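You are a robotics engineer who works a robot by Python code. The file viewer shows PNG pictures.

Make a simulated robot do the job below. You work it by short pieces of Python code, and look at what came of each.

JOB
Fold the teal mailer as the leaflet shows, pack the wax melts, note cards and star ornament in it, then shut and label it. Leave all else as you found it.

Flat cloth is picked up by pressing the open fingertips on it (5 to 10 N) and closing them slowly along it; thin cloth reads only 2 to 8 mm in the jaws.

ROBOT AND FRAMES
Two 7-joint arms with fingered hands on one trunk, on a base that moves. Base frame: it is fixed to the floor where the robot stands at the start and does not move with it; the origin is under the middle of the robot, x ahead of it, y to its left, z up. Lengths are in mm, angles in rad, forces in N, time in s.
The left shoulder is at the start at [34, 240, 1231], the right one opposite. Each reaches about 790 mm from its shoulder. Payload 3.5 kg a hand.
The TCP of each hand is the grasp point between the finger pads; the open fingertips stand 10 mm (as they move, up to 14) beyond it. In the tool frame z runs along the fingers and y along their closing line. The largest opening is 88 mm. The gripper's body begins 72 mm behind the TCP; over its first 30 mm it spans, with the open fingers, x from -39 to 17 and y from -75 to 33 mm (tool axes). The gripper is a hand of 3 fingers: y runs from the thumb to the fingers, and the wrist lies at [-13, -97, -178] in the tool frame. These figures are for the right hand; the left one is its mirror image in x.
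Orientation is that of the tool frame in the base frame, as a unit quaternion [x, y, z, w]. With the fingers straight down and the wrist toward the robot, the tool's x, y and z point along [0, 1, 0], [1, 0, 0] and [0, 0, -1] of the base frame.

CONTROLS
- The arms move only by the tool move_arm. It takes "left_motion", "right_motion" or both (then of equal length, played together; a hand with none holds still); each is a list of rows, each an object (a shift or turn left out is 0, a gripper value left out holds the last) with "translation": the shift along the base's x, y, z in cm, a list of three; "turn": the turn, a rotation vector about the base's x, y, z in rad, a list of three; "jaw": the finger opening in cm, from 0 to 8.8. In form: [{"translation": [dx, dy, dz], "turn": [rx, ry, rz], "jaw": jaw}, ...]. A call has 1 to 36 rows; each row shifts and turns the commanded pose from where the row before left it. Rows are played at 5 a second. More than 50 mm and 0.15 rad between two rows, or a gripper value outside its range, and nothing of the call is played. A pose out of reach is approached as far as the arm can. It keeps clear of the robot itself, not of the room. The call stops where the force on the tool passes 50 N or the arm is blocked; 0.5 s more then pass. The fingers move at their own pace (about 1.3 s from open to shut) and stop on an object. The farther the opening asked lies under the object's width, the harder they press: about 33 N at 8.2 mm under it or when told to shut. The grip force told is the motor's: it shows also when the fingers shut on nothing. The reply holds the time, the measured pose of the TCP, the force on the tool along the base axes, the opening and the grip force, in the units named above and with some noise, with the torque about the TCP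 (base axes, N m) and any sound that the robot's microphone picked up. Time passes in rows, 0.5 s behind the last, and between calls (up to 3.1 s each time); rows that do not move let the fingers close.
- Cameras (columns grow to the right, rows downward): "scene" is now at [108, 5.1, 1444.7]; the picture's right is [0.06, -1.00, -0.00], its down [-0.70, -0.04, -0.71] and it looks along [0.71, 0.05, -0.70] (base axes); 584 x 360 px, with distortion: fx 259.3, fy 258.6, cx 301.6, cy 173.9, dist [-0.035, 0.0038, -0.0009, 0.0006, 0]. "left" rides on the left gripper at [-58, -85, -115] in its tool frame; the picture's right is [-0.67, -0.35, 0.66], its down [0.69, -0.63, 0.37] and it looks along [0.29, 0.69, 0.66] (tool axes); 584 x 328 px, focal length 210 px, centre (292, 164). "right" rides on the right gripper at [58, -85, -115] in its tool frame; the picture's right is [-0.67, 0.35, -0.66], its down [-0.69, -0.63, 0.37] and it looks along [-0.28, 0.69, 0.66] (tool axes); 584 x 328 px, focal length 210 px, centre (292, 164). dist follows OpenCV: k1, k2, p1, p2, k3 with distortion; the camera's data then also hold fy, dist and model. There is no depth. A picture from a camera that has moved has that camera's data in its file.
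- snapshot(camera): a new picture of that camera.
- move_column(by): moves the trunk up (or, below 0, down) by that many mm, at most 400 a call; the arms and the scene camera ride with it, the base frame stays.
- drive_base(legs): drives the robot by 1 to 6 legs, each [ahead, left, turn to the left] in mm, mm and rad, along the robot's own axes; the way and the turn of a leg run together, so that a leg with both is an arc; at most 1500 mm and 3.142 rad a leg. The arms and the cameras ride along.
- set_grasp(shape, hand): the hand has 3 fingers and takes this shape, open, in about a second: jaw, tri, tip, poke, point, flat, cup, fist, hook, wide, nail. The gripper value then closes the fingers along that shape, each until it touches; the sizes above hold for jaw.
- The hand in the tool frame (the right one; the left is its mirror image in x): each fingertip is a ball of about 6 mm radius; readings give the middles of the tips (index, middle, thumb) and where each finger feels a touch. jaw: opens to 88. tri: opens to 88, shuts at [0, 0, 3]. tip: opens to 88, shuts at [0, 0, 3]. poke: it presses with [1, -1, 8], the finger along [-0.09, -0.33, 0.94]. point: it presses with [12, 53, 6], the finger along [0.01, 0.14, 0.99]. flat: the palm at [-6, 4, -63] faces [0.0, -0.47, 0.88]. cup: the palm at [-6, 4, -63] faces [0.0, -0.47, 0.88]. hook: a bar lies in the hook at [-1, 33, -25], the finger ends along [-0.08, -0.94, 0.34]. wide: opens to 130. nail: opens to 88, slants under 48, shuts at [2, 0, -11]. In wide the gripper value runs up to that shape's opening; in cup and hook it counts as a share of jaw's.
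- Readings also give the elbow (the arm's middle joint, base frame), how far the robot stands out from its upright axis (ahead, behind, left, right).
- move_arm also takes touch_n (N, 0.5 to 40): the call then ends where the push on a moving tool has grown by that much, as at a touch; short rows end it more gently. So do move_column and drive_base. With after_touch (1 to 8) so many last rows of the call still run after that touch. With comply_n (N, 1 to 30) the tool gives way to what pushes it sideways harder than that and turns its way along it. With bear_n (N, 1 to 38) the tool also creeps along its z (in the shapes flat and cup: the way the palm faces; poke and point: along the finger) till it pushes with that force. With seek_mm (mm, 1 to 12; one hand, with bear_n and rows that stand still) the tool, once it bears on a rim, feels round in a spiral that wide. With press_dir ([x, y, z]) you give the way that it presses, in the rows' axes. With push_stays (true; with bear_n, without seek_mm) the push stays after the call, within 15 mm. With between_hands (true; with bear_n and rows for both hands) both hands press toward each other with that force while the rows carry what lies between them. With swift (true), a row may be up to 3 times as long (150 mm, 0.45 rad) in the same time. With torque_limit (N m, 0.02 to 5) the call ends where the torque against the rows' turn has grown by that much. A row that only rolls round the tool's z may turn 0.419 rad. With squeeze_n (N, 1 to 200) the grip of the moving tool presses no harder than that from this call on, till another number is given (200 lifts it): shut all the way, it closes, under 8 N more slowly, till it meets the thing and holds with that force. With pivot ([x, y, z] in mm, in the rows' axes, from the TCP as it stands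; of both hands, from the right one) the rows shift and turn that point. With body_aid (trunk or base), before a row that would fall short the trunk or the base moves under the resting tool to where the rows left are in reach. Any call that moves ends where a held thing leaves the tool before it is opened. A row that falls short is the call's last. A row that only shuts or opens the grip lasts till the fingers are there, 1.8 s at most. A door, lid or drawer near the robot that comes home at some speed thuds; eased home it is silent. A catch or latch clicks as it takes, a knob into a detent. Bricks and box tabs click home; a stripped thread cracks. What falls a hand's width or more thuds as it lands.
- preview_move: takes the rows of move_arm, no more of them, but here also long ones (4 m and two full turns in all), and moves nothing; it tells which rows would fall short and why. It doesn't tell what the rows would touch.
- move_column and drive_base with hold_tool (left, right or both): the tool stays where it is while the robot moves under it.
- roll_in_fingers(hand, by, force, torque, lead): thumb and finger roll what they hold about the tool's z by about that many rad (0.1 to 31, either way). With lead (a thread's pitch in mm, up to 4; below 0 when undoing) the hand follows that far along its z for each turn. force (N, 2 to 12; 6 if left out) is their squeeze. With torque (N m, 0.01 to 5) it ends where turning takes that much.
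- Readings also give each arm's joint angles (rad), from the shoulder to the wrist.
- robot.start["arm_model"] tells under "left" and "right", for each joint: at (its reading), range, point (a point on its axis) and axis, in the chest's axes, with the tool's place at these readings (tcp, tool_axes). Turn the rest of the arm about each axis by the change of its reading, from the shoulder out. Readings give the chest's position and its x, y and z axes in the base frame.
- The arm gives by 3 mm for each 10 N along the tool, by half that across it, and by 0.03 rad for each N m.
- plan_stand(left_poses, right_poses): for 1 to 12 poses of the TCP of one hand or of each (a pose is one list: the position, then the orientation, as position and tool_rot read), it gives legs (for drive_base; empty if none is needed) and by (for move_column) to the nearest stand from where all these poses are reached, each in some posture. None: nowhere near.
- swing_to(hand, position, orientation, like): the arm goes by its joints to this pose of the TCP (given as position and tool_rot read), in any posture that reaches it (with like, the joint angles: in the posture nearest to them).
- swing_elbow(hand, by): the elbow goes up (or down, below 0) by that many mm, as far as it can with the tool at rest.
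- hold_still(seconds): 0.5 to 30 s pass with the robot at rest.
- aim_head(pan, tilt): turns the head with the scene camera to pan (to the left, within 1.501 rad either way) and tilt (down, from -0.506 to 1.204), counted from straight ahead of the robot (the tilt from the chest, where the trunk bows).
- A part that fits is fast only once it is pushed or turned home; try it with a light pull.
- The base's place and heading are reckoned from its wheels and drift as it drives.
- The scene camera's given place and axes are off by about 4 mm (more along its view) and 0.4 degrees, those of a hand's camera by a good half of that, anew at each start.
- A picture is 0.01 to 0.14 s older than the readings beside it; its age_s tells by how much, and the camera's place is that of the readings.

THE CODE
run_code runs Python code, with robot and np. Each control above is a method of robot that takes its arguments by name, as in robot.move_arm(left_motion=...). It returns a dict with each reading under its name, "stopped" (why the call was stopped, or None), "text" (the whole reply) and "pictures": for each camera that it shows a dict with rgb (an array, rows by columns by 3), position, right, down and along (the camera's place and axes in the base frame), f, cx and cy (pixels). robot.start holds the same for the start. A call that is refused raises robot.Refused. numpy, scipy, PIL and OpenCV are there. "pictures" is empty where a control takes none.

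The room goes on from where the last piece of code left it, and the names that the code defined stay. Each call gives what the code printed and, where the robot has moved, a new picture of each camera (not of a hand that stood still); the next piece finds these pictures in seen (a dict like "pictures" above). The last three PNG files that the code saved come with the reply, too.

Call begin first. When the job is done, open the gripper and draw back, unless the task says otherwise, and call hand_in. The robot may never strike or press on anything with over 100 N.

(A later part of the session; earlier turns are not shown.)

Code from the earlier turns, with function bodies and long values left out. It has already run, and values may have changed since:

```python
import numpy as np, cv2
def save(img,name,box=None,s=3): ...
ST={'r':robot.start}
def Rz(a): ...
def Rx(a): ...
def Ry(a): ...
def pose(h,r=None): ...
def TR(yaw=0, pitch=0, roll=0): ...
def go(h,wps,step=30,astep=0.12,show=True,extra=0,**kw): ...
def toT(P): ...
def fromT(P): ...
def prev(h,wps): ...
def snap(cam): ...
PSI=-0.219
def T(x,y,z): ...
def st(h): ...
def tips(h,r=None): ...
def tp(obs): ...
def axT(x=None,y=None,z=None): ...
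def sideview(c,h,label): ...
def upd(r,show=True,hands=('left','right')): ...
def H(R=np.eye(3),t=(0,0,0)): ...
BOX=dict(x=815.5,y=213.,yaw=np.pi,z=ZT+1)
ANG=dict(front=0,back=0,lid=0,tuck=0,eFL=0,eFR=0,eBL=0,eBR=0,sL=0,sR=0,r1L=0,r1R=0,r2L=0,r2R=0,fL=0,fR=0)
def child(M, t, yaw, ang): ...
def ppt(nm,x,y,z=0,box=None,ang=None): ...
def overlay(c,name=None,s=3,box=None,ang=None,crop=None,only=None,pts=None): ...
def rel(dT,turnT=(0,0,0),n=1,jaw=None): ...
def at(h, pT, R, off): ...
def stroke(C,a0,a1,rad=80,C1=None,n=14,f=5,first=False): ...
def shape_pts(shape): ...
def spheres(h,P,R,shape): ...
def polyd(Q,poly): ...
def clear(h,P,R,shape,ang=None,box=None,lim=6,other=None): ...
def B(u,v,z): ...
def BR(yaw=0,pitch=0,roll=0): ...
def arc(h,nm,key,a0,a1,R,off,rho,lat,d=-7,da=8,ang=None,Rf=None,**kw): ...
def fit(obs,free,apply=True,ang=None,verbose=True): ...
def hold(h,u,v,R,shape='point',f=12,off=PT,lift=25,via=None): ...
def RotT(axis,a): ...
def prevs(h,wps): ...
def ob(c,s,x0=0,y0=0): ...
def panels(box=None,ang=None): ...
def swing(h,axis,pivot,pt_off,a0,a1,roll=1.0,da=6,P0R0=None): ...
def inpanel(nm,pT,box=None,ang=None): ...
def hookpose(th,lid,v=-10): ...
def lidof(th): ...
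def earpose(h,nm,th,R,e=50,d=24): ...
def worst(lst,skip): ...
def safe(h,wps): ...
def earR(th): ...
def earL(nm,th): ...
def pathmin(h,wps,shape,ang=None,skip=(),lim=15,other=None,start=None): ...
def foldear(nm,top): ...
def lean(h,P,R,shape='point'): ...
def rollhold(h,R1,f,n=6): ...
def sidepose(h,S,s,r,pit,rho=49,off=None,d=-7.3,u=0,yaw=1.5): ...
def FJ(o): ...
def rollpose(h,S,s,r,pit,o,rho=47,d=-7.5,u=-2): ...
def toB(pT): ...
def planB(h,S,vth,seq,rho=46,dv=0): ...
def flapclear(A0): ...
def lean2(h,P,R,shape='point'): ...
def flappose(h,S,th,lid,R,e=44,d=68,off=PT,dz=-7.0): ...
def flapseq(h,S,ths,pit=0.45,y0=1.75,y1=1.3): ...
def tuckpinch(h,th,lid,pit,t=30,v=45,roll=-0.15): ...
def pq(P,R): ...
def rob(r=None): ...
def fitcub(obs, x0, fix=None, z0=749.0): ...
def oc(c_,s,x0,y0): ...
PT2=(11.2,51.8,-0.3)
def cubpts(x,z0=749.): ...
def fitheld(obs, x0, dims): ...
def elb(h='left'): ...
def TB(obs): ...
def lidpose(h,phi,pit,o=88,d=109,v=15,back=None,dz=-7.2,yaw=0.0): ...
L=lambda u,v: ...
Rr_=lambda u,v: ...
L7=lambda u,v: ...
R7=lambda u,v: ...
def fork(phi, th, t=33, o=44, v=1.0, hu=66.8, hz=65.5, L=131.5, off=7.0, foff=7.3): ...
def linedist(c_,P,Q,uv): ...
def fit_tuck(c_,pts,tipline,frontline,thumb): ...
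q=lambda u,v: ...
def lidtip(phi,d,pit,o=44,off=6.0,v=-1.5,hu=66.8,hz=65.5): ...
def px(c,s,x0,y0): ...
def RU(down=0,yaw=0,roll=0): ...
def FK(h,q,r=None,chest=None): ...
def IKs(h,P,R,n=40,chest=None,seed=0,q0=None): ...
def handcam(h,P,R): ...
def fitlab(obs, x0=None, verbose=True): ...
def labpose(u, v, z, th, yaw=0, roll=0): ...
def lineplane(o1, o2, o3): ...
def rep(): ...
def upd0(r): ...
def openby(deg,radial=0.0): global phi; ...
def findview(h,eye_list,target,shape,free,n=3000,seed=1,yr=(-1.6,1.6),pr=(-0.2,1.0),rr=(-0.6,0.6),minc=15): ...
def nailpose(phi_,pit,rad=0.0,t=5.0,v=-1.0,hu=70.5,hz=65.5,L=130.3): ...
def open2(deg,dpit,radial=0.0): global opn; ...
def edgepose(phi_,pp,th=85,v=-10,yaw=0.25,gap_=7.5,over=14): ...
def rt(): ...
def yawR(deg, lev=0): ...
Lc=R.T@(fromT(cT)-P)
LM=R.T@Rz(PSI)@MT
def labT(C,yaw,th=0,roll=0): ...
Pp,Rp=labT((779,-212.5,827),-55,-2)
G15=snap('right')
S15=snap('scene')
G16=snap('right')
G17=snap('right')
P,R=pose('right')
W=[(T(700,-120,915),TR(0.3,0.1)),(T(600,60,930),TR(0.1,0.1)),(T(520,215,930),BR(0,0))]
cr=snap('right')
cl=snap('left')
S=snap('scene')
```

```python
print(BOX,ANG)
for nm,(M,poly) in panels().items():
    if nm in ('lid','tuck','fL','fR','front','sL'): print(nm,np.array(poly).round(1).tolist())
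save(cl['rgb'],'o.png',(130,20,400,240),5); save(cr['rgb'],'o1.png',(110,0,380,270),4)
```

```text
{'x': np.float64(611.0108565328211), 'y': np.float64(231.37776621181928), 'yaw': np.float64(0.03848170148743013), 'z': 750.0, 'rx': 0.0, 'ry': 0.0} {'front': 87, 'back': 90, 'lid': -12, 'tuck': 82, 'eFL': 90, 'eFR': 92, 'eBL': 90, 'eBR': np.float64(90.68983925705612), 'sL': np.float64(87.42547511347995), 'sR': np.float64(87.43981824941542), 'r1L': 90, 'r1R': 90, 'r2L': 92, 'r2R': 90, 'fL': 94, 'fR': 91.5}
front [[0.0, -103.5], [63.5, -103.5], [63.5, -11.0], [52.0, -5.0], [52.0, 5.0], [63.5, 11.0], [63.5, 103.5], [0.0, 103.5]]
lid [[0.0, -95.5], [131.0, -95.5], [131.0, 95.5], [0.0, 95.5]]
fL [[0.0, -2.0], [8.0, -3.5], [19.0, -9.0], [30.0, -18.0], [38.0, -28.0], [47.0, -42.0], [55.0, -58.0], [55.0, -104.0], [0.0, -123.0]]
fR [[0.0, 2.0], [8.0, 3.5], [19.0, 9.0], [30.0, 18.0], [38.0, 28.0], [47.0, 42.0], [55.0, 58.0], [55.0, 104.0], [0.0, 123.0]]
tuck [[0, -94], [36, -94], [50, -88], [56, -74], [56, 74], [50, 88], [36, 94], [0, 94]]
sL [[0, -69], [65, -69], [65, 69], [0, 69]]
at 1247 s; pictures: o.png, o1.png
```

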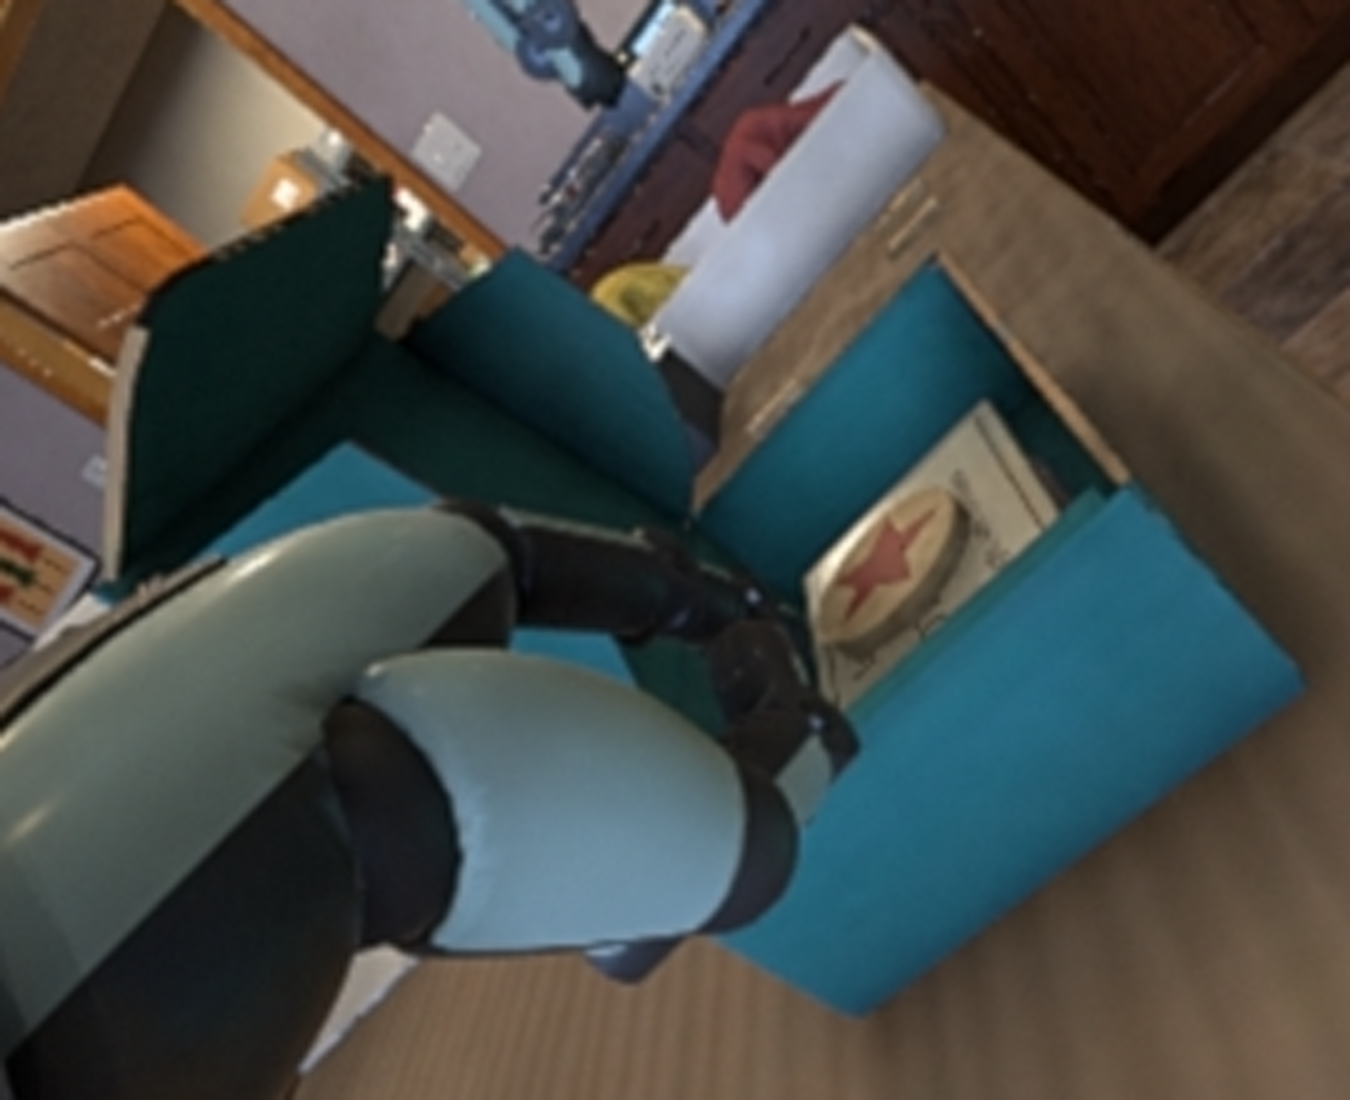

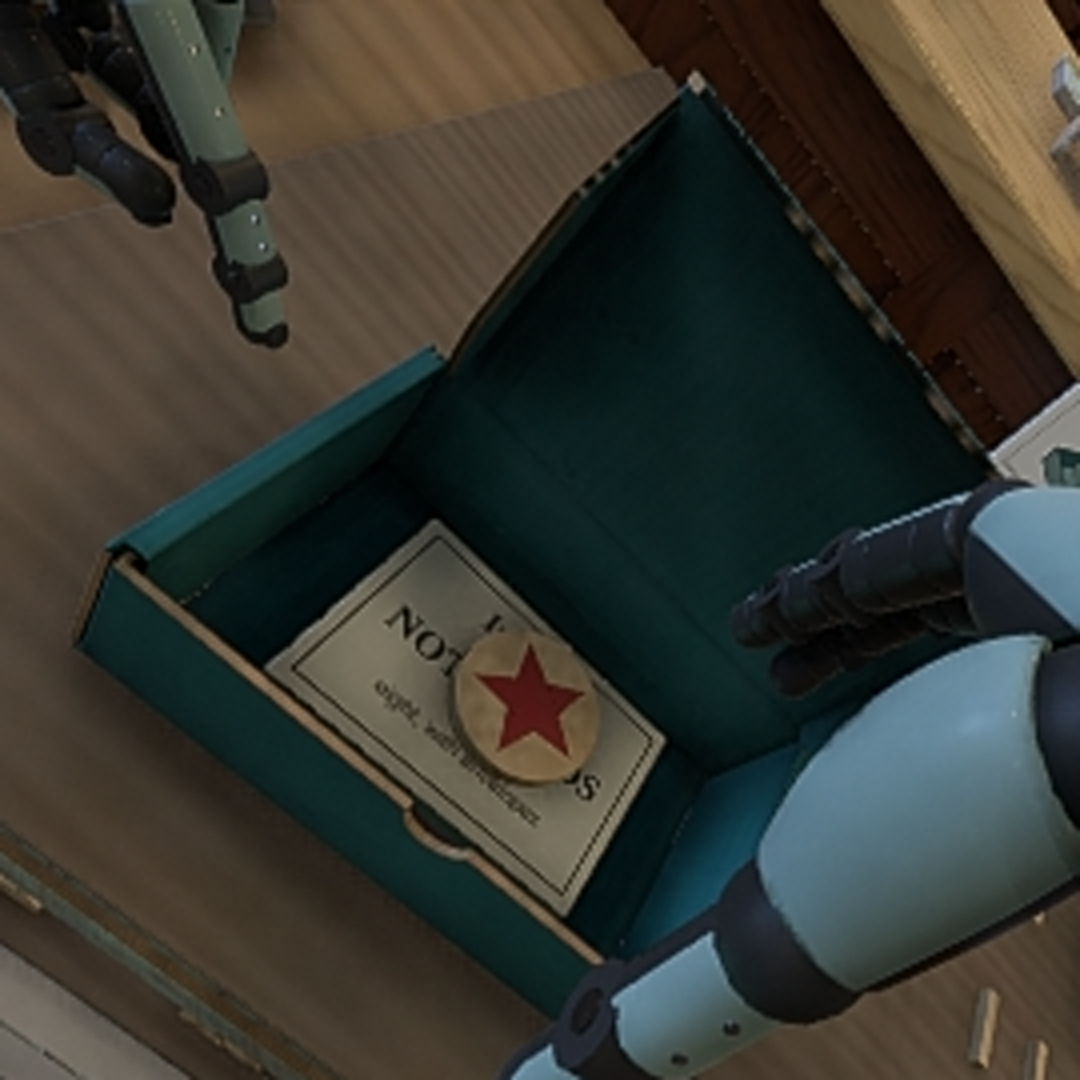

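```python
o=ob(cl,5,130,20); o2=ob(cr,4,110,0)
obs=[o('sL',(65,69),1135,485),o('sL',(0,69),1303,682),o('sL',(0,-69),860,1016),o('sR',(65,-69),936,258),o('sR',(65,69),692,520),
 o2('sL',(65,69),108,548),o2('sL',(0,69),76,642),o2('sL',(65,-69),434,347),o2('front',(63.5,-103.5),120,560),o2('front',(63.5,-11),410,802),o2('front',(63.5,11),472,853),
 o('fL',(55,-104),349,441),o('fR',(55,104),517,250),o('lid',(131,-95.5),385,330),o('lid',(131,95.5),108,585),o2('lid',(131,95.5),692,85),o('tuck',(56,-74),372,180),o('tuck',(56,74),175,268)]
b,a=fit(obs,['x','y','yaw','front','lid','tuck','fL','fR'],apply=False)
overlay(cr,'o.png',3,crop=(60,0,440,328),box=b,ang=a); overlay(cl,'o1.png',4,crop=(130,20,400,240),box=b,ang=a);
```

```text
{'x': 611.4, 'y': 228.8, 'yaw': 0.037, 'front': 90.6, 'lid': -4.7, 'tuck': 73.6, 'fL': 89.6, 'fR': 100.6} res [3.1 2.  2.1 0.5 1.7 3.  4.5 0.8 3.3 0.6 0.6 2.4 1.1 1.6 1.2 1.3 4.  1.7]
at 1247 s; pictures: o.png, o1.png
```

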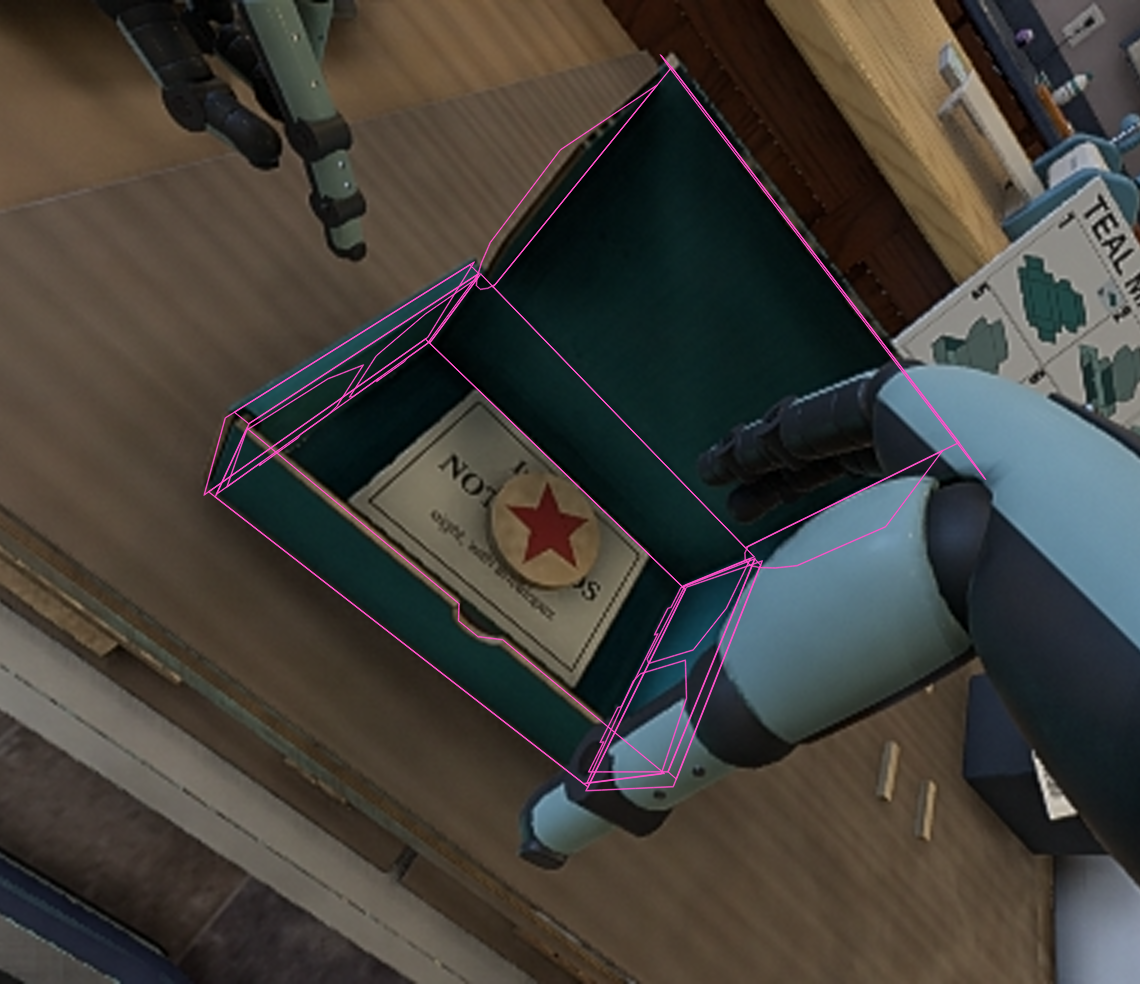

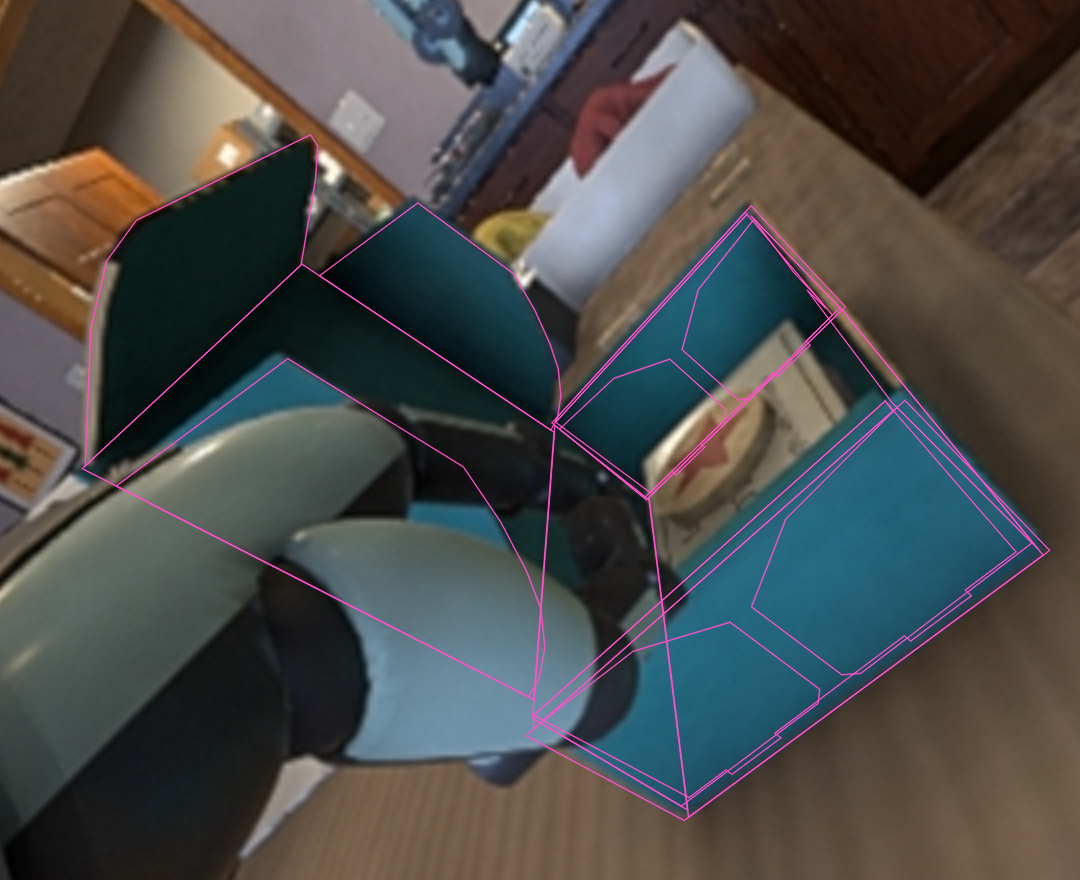

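```python
BOX.update(x=611.3,y=230.6,yaw=0.037); ANG.update(front=89.5,lid=-5.5,tuck=74,fL=92,fR=93)
Rh=BR(-1.45,0.3,0)
Ph=at('left',B(-5,106.3,67+6),Rh,PT2)
W=[(Ph+fromT([0,25,28]),Rh),(Ph+[0,0,14],Rh),(Ph+[0,0,3],Rh)]
print(pathmin('left',W,'point',lim=12,other=('right',*pose('right'),('jaw',88)))); safe('left',W)
r=go('left',W,step=8,extra=3); print(toB(tips('left')[0]).round(1))
cr=snap('right'); cl=snap('left'); overlay(cr,'o.png',7,only=['r1L','front'],crop=(110,40,260,180),pts=[tips('left')[0],tips('left')[0]-[0,0,9]]); overlay(cl,'o1.png',4,only=['r1L','front','sL'],crop=(230,30,520,300),pts=[tips('left')[0],tips('left')[0]-[0,0,9]]);
```

```text
{'sL': ('idx3', 0.3, 2), 'r1L': ('idx3', 0.2, 2), 'r2L': ('idx3', 1.4, 2)}
  > stops so far: 1
t=1249.5
 left: T=[604.9 388.  808.2] F=[-0.   0.2 -0.4] gap=0.0 gf=0.1 elbow=[ 440.  680. 1145.]
  > left_mean force: [0.32, -0.05, -0.29]
  > right_mean force: [-0.2, -0.14, 0.18]
  > stops so far: 1
[ -4.7 106.1  74.5]
at 1250 s; pictures: scene, left, o.png, o1.png
```

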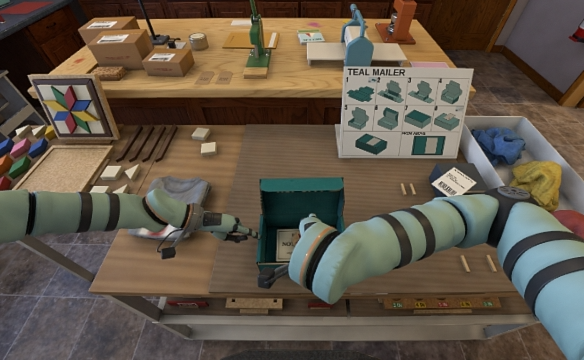

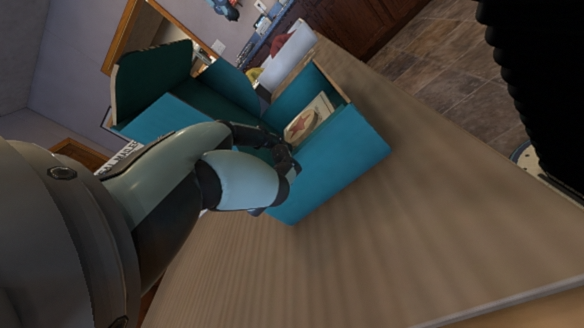

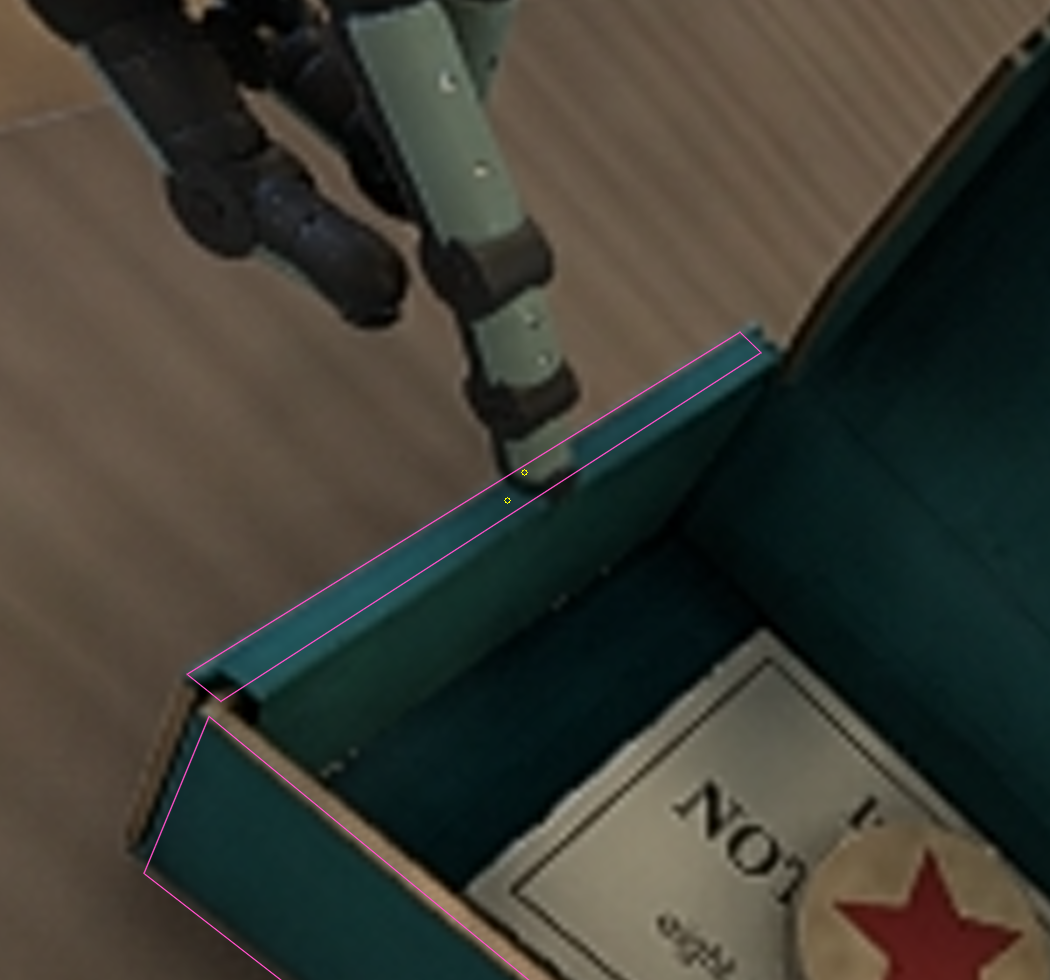

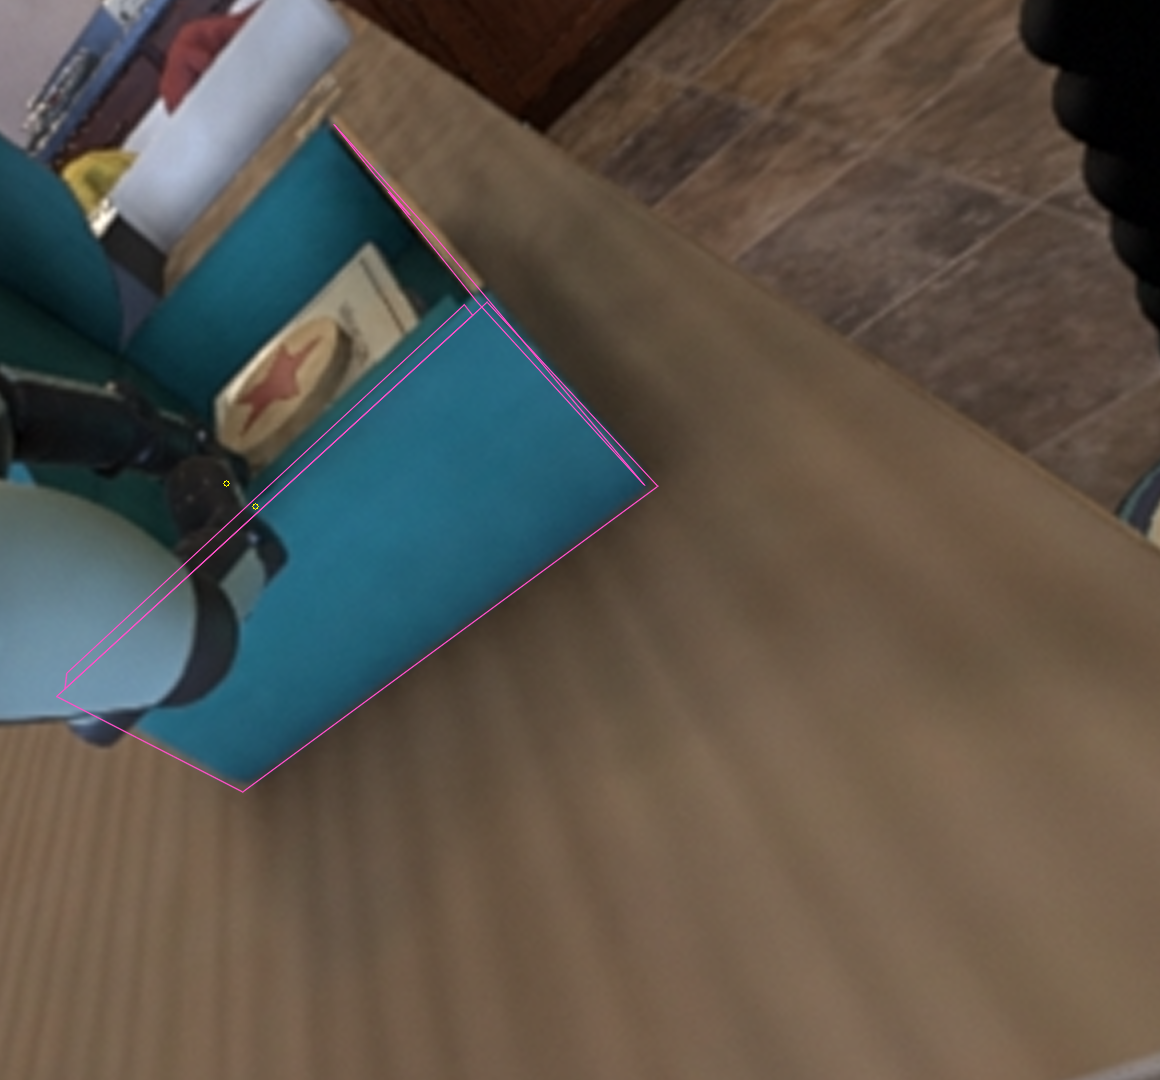

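```python
r=upd(robot.move_arm(left_motion=rel([0,0.5,0])+[{}]*12,bear_n=10,press_dir=[0,0,-1],push_stays=True),True,('left',)); print(toB(tips('left')[0]).round(1))
oth=('left',*pose('left'),'point')
LS=[]
for phi,pit,bk,dz in [(-12,0.0,89,-11),(-3,0.05,89,-9.5),(5,0.05,89,-9),(15,0.08,89,-8),(25,0.12,90,-7.2),(35,0.17,90,-7.2),(45,0.24,90,-7.2),(55,0.32,90,-7.2),(63,0.39,90,-7.2),(70,0.45,90,-7.2)]:
    (P,R),A=lidpose('right',phi,pit,back=bk,dz=dz,d=111); LS.append((P,R,88))
    print(phi,clear('right',P,R,('jaw',88),A,lim=3,other=oth))
P0_,R0_,_=LS[0]
app=[(T(530,240,1005),R0_,88),(P0_+fromT([0,0,80]),R0_,88),(P0_+fromT([0,0,0]),R0_,88)]
print(pathmin('right',app,('jaw',88),other=oth)); safe('right',app+LS)
```

```text
t=1252.6
 left: T=[606.  387.1 800.2] F=[ 0.1 -0.1 11.4] gap=0.0 gf=0.1 elbow=[ 436.  679. 1132.]
  > left_mean force: [0.3, 1.56, 7.89]
  > left_still pressing with: 10
  > left_touch: [[-12.2, 54.0, 1.3], -, -]
  > right_mean force: [-0.04, -0.04, 0.14]
  > stops so far: 1
[ -5.3 103.6  69.3]
-12 [('lid', 'idx2', -7.9), ('lid', 'idx3', -4.5), ('tuck', 'idx1', 1.7), ('tuck', 'idx2', -8.1), ('tuck', 'idx3', -0.8)]
-3 [('lid', 'idx2', -6.9), ('lid', 'idx3', -4.5), ('lid', 'mid3', 3.0), ('tuck', 'idx2', -6.9), ('tuck', 'idx3', -1.5)]
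5 [('lid', 'idx2', -4.4), ('lid', 'idx3', -2.9), ('lid', 'mid3', 2.5), ('tuck', 'idx2', -4.4), ('tuck', 'idx3', -1.0)]
15 [('lid', 'idx2', -2.2), ('lid', 'idx3', -1.7), ('lid', 'mid3', 1.5), ('tuck', 'idx2', -2.2), ('tuck', 'idx3', -0.3)]
25 [('lid', 'idx2', -0.4), ('lid', 'idx3', -0.4), ('lid', 'mid3', 0.7), ('tuck', 'idx2', -0.0), ('tuck', 'idx3', 0.7)]
35 [('lid', 'idx2', 1.5), ('lid', 'idx3', 1.1), ('lid', 'mid3', 0.7), ('tuck', 'idx2', 2.5), ('tuck', 'idx3', 2.5)]
45 [('lid', 'idx3', 1.1), ('lid', 'mid3', 0.6)]
55 [('lid', 'idx3', 1.2), ('lid', 'mid3', 0.6)]
63 [('lid', 'idx3', 1.2), ('lid', 'mid3', 0.6)]
70 [('lid', 'idx3', 1.3), ('lid', 'mid3', 0.6)]
{'tuck': ('th1', 3.0, 2), 'lid': ('idx2', 5.8, 2)}
at 1253 s; pictures: scene, left
```

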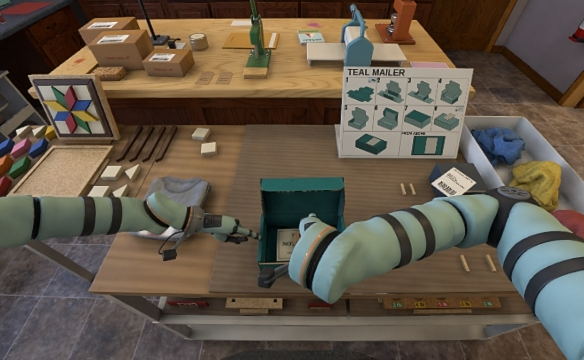

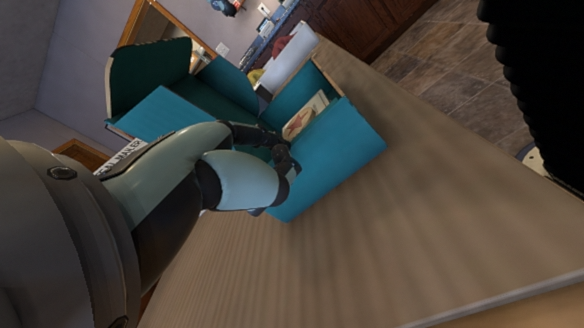

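```python
c0_=snap('right')
r=upd(robot.move_arm(left_motion=rel([0,3.0,0],n=3)+[{}]*5,bear_n=10,press_dir=[0,0,-1],push_stays=True),True,('left',)); print(toB(tips('left')[0]).round(1))
cr=snap('right'); overlay(c0_,'o.png',6,only=['r1L','front'],crop=(110,40,260,180)); overlay(cr,'o1.png',6,only=['r1L','front'],crop=(110,40,260,180),pts=[tips('left')[0]]);
```

```text
t=1254.4
 left: T=[605.  389.4 800.9] F=[-0.  -3.6 10.7] gap=0.0 gf=0.1 elbow=[ 436.  678. 1135.]
  > left_mean force: [-0.73, -3.03, 10.37]
  > left_still pressing with: 10
  > left_touch: [[-14.0, 54.7, 2.5], -, -]
  > right_mean force: [-0.04, -0.42, 0.17]
  > stops so far: 1
[ -5.  106.7  67.9]
at 1254 s; pictures: scene, o.png, o1.png
```

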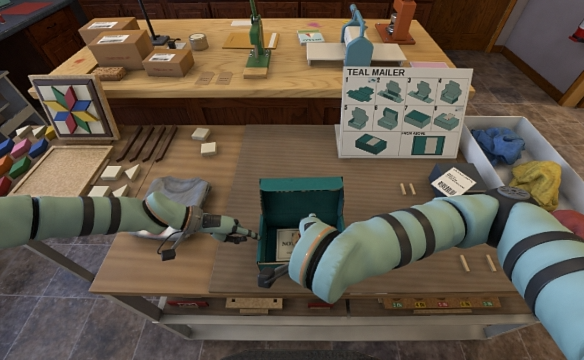

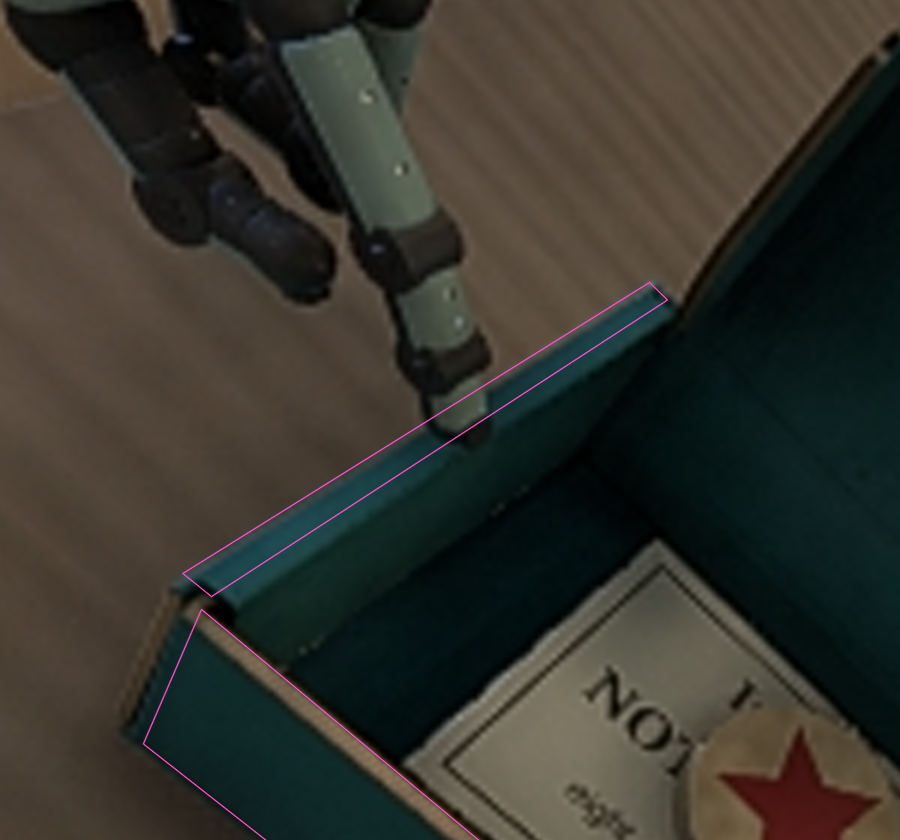

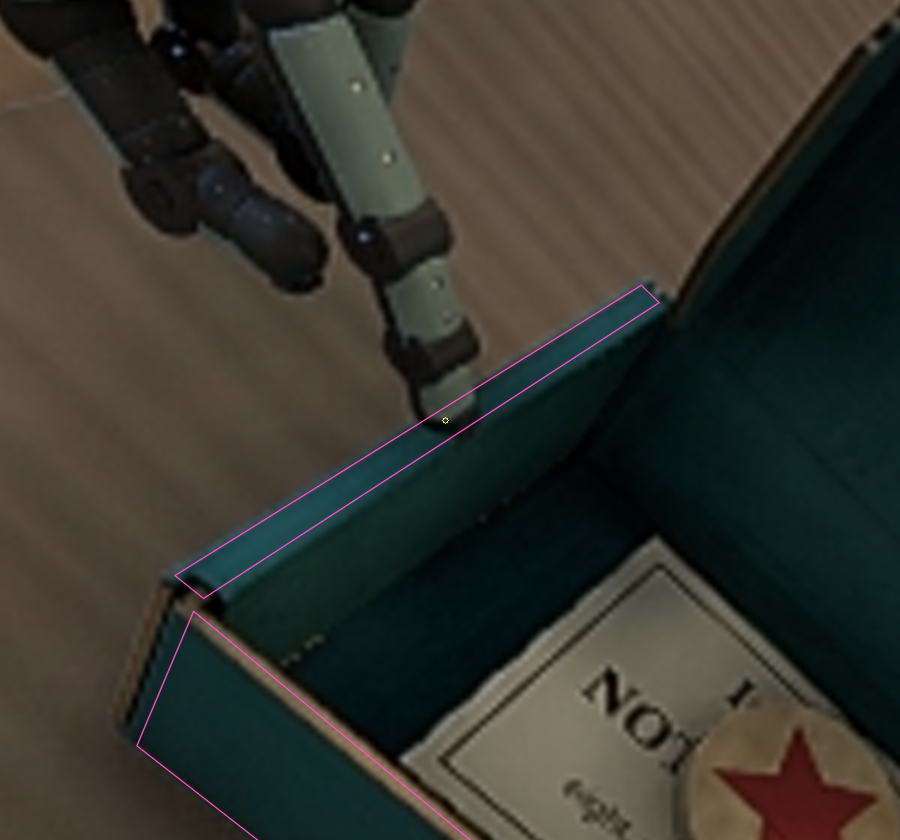

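```python
r=go('right',app,step=22,extra=1,squeeze_n=33)
r=go('right',LS[:7],step=9,astep=0.06,extra=3); print(toB(tips('left')[0]).round(1))
cr=snap('right'); cl=snap('left'); c=snap('scene'); A=dict(back=90,lid=45)
overlay(cl,'o.png',4,only=['lid','tuck','fL','sL'],ang=A,crop=(180,0,440,240)); overlay(cr,'o1.png',2,ang=A,only=['lid','tuck','fL','fR','sL','sR','front']); save(c['rgb'],'o2.png',(240,170,365,290),7)
```

```text
> left_still pressing with: 10
  > stops so far: 1
t=1258.5
 right: T=[663.4 248.8 923.2] F=[ 0.1 -0.2 -1.4] gap=85.0 gf=0.0 elbow=[ 511.  -50. 1080.]
  > left_still pressing with: 10
  > left_touch: [[-11.8, 53.6, 3.9], -, -]
  > stops so far: 1
  > left_still pressing with: 10
  > stops so far: 1
t=1262.9
 right: T=[556.2 243.6 890.1] F=[ 2.3 -0.   0.6] gap=84.6 gf=0.0 elbow=[ 472.  -53. 1017.]
  > left_mean force: [-0.61, -3.07, 9.68]
  > left_still pressing with: 10
  > left_touch: [[-12.5, 53.9, 2.9], -, -]
  > right_mean force: [1.57, -0.46, 0.77]
  > right_touch: [[5.6, 36.8, 6.4], -, -]
  > stops so far: 1
[ -5.3 105.5  68.8]
at 1263 s; pictures: scene, right, o.png, o1.png, o2.png
```

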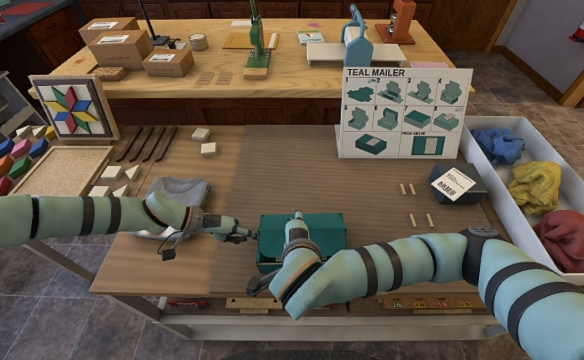

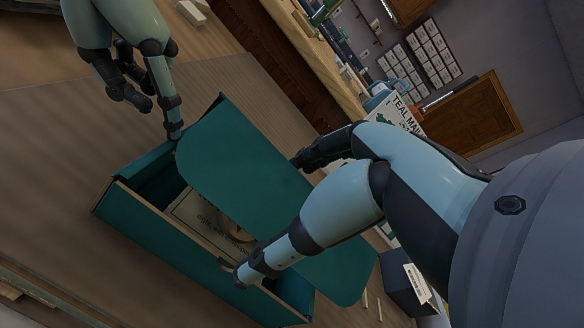

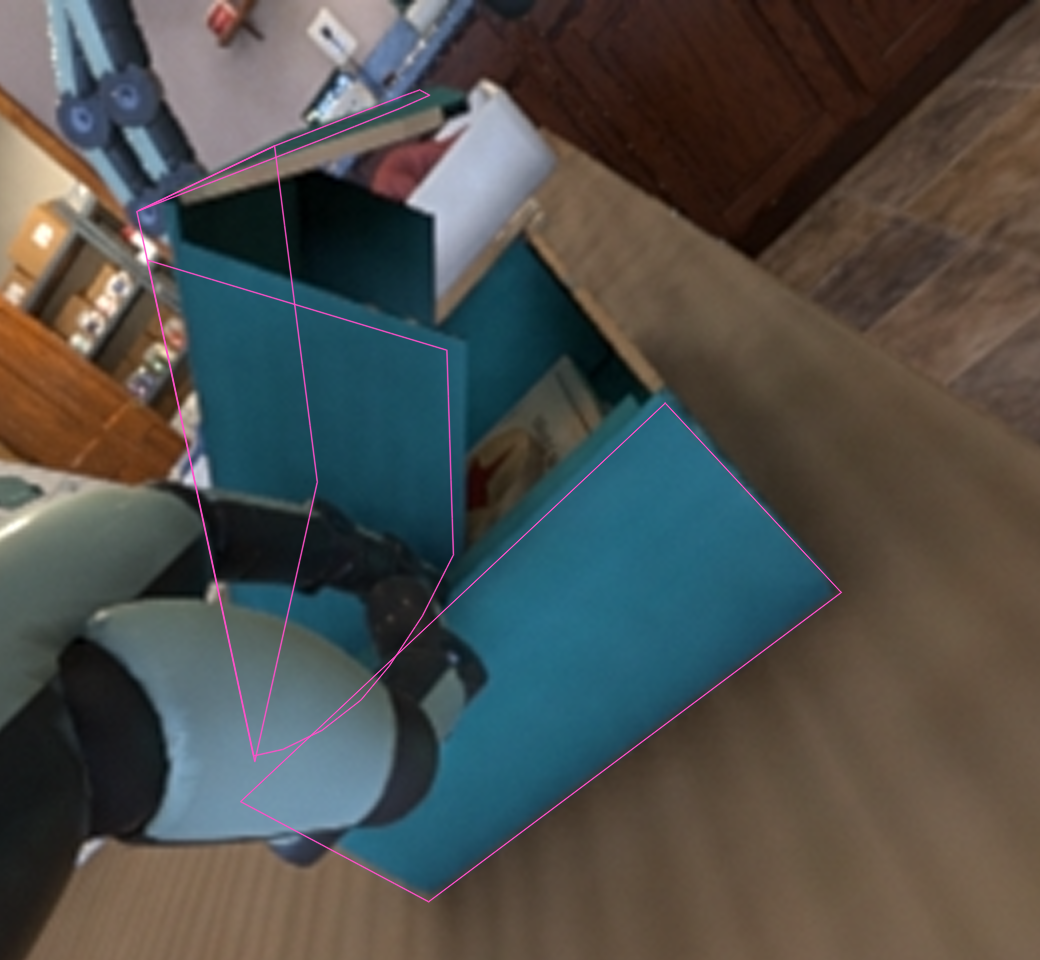

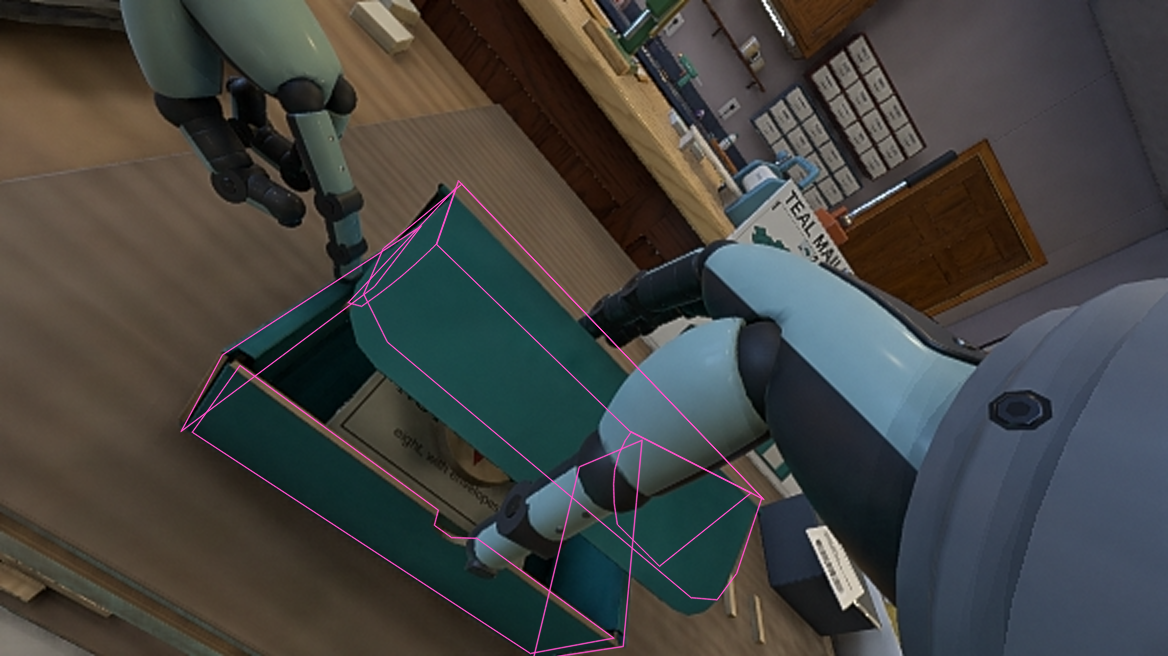

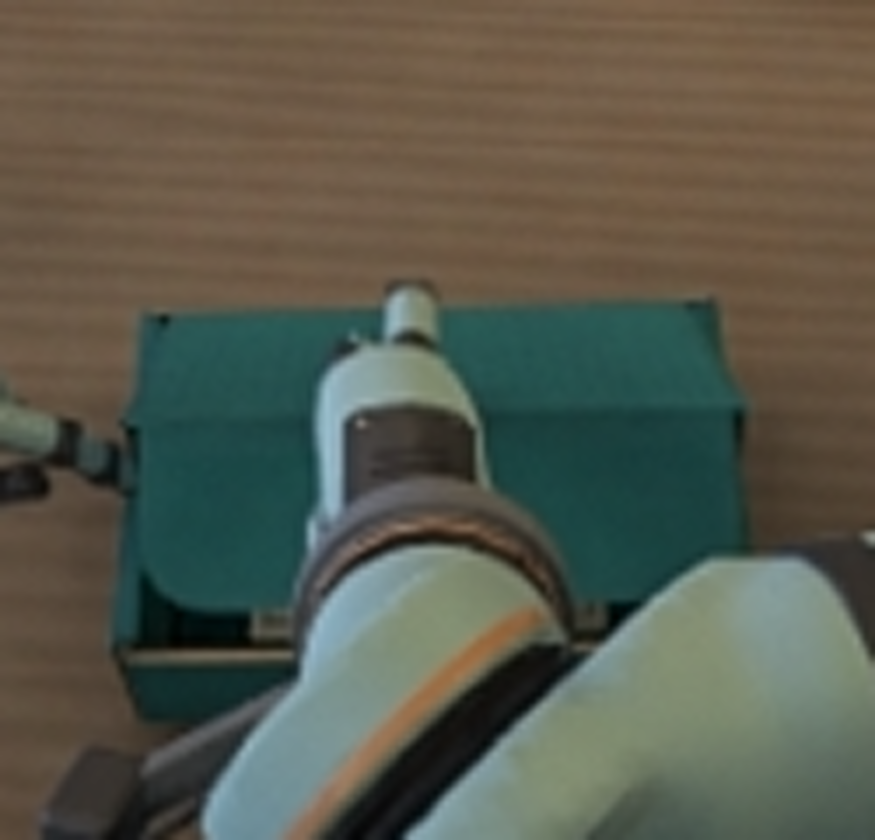

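```python
r=go('right',LS[7:],step=6,astep=0.05,extra=3,touch_n=6)
cr=snap('right'); cl=snap('left'); c=snap('scene'); A=dict(back=90,lid=72)
c70=(cl,cr,c)
overlay(cl,'o.png',4,only=['lid','tuck','fL','sL','front'],ang=A,crop=(200,0,440,240)); overlay(cr,'o1.png',2,ang=A,only=['lid','tuck','sL','sR','front']); save(c['rgb'],'o2.png',(240,190,365,290),7)
```

```text
> left_still pressing with: 10
  > stops so far: 1
t=1265.9
 right: T=[530.8 244.5 839.5] F=[ 1.4 -0.2  1.9] gap=84.6 gf=0.0 elbow=[443. -50. 984.]
  > left_mean force: [-0.58, -3.0, 10.17]
  > left_still pressing with: 10
  > left_touch: [[-13.4, 53.7, 2.9], -, -]
  > right_mean force: [1.37, -0.91, 1.16]
  > right_touch: [[5.3, 36.8, 8.2], -, -]
  > stops so far: 1
at 1266 s; pictures: scene, right, left, o.png, o1.png, o2.png
```

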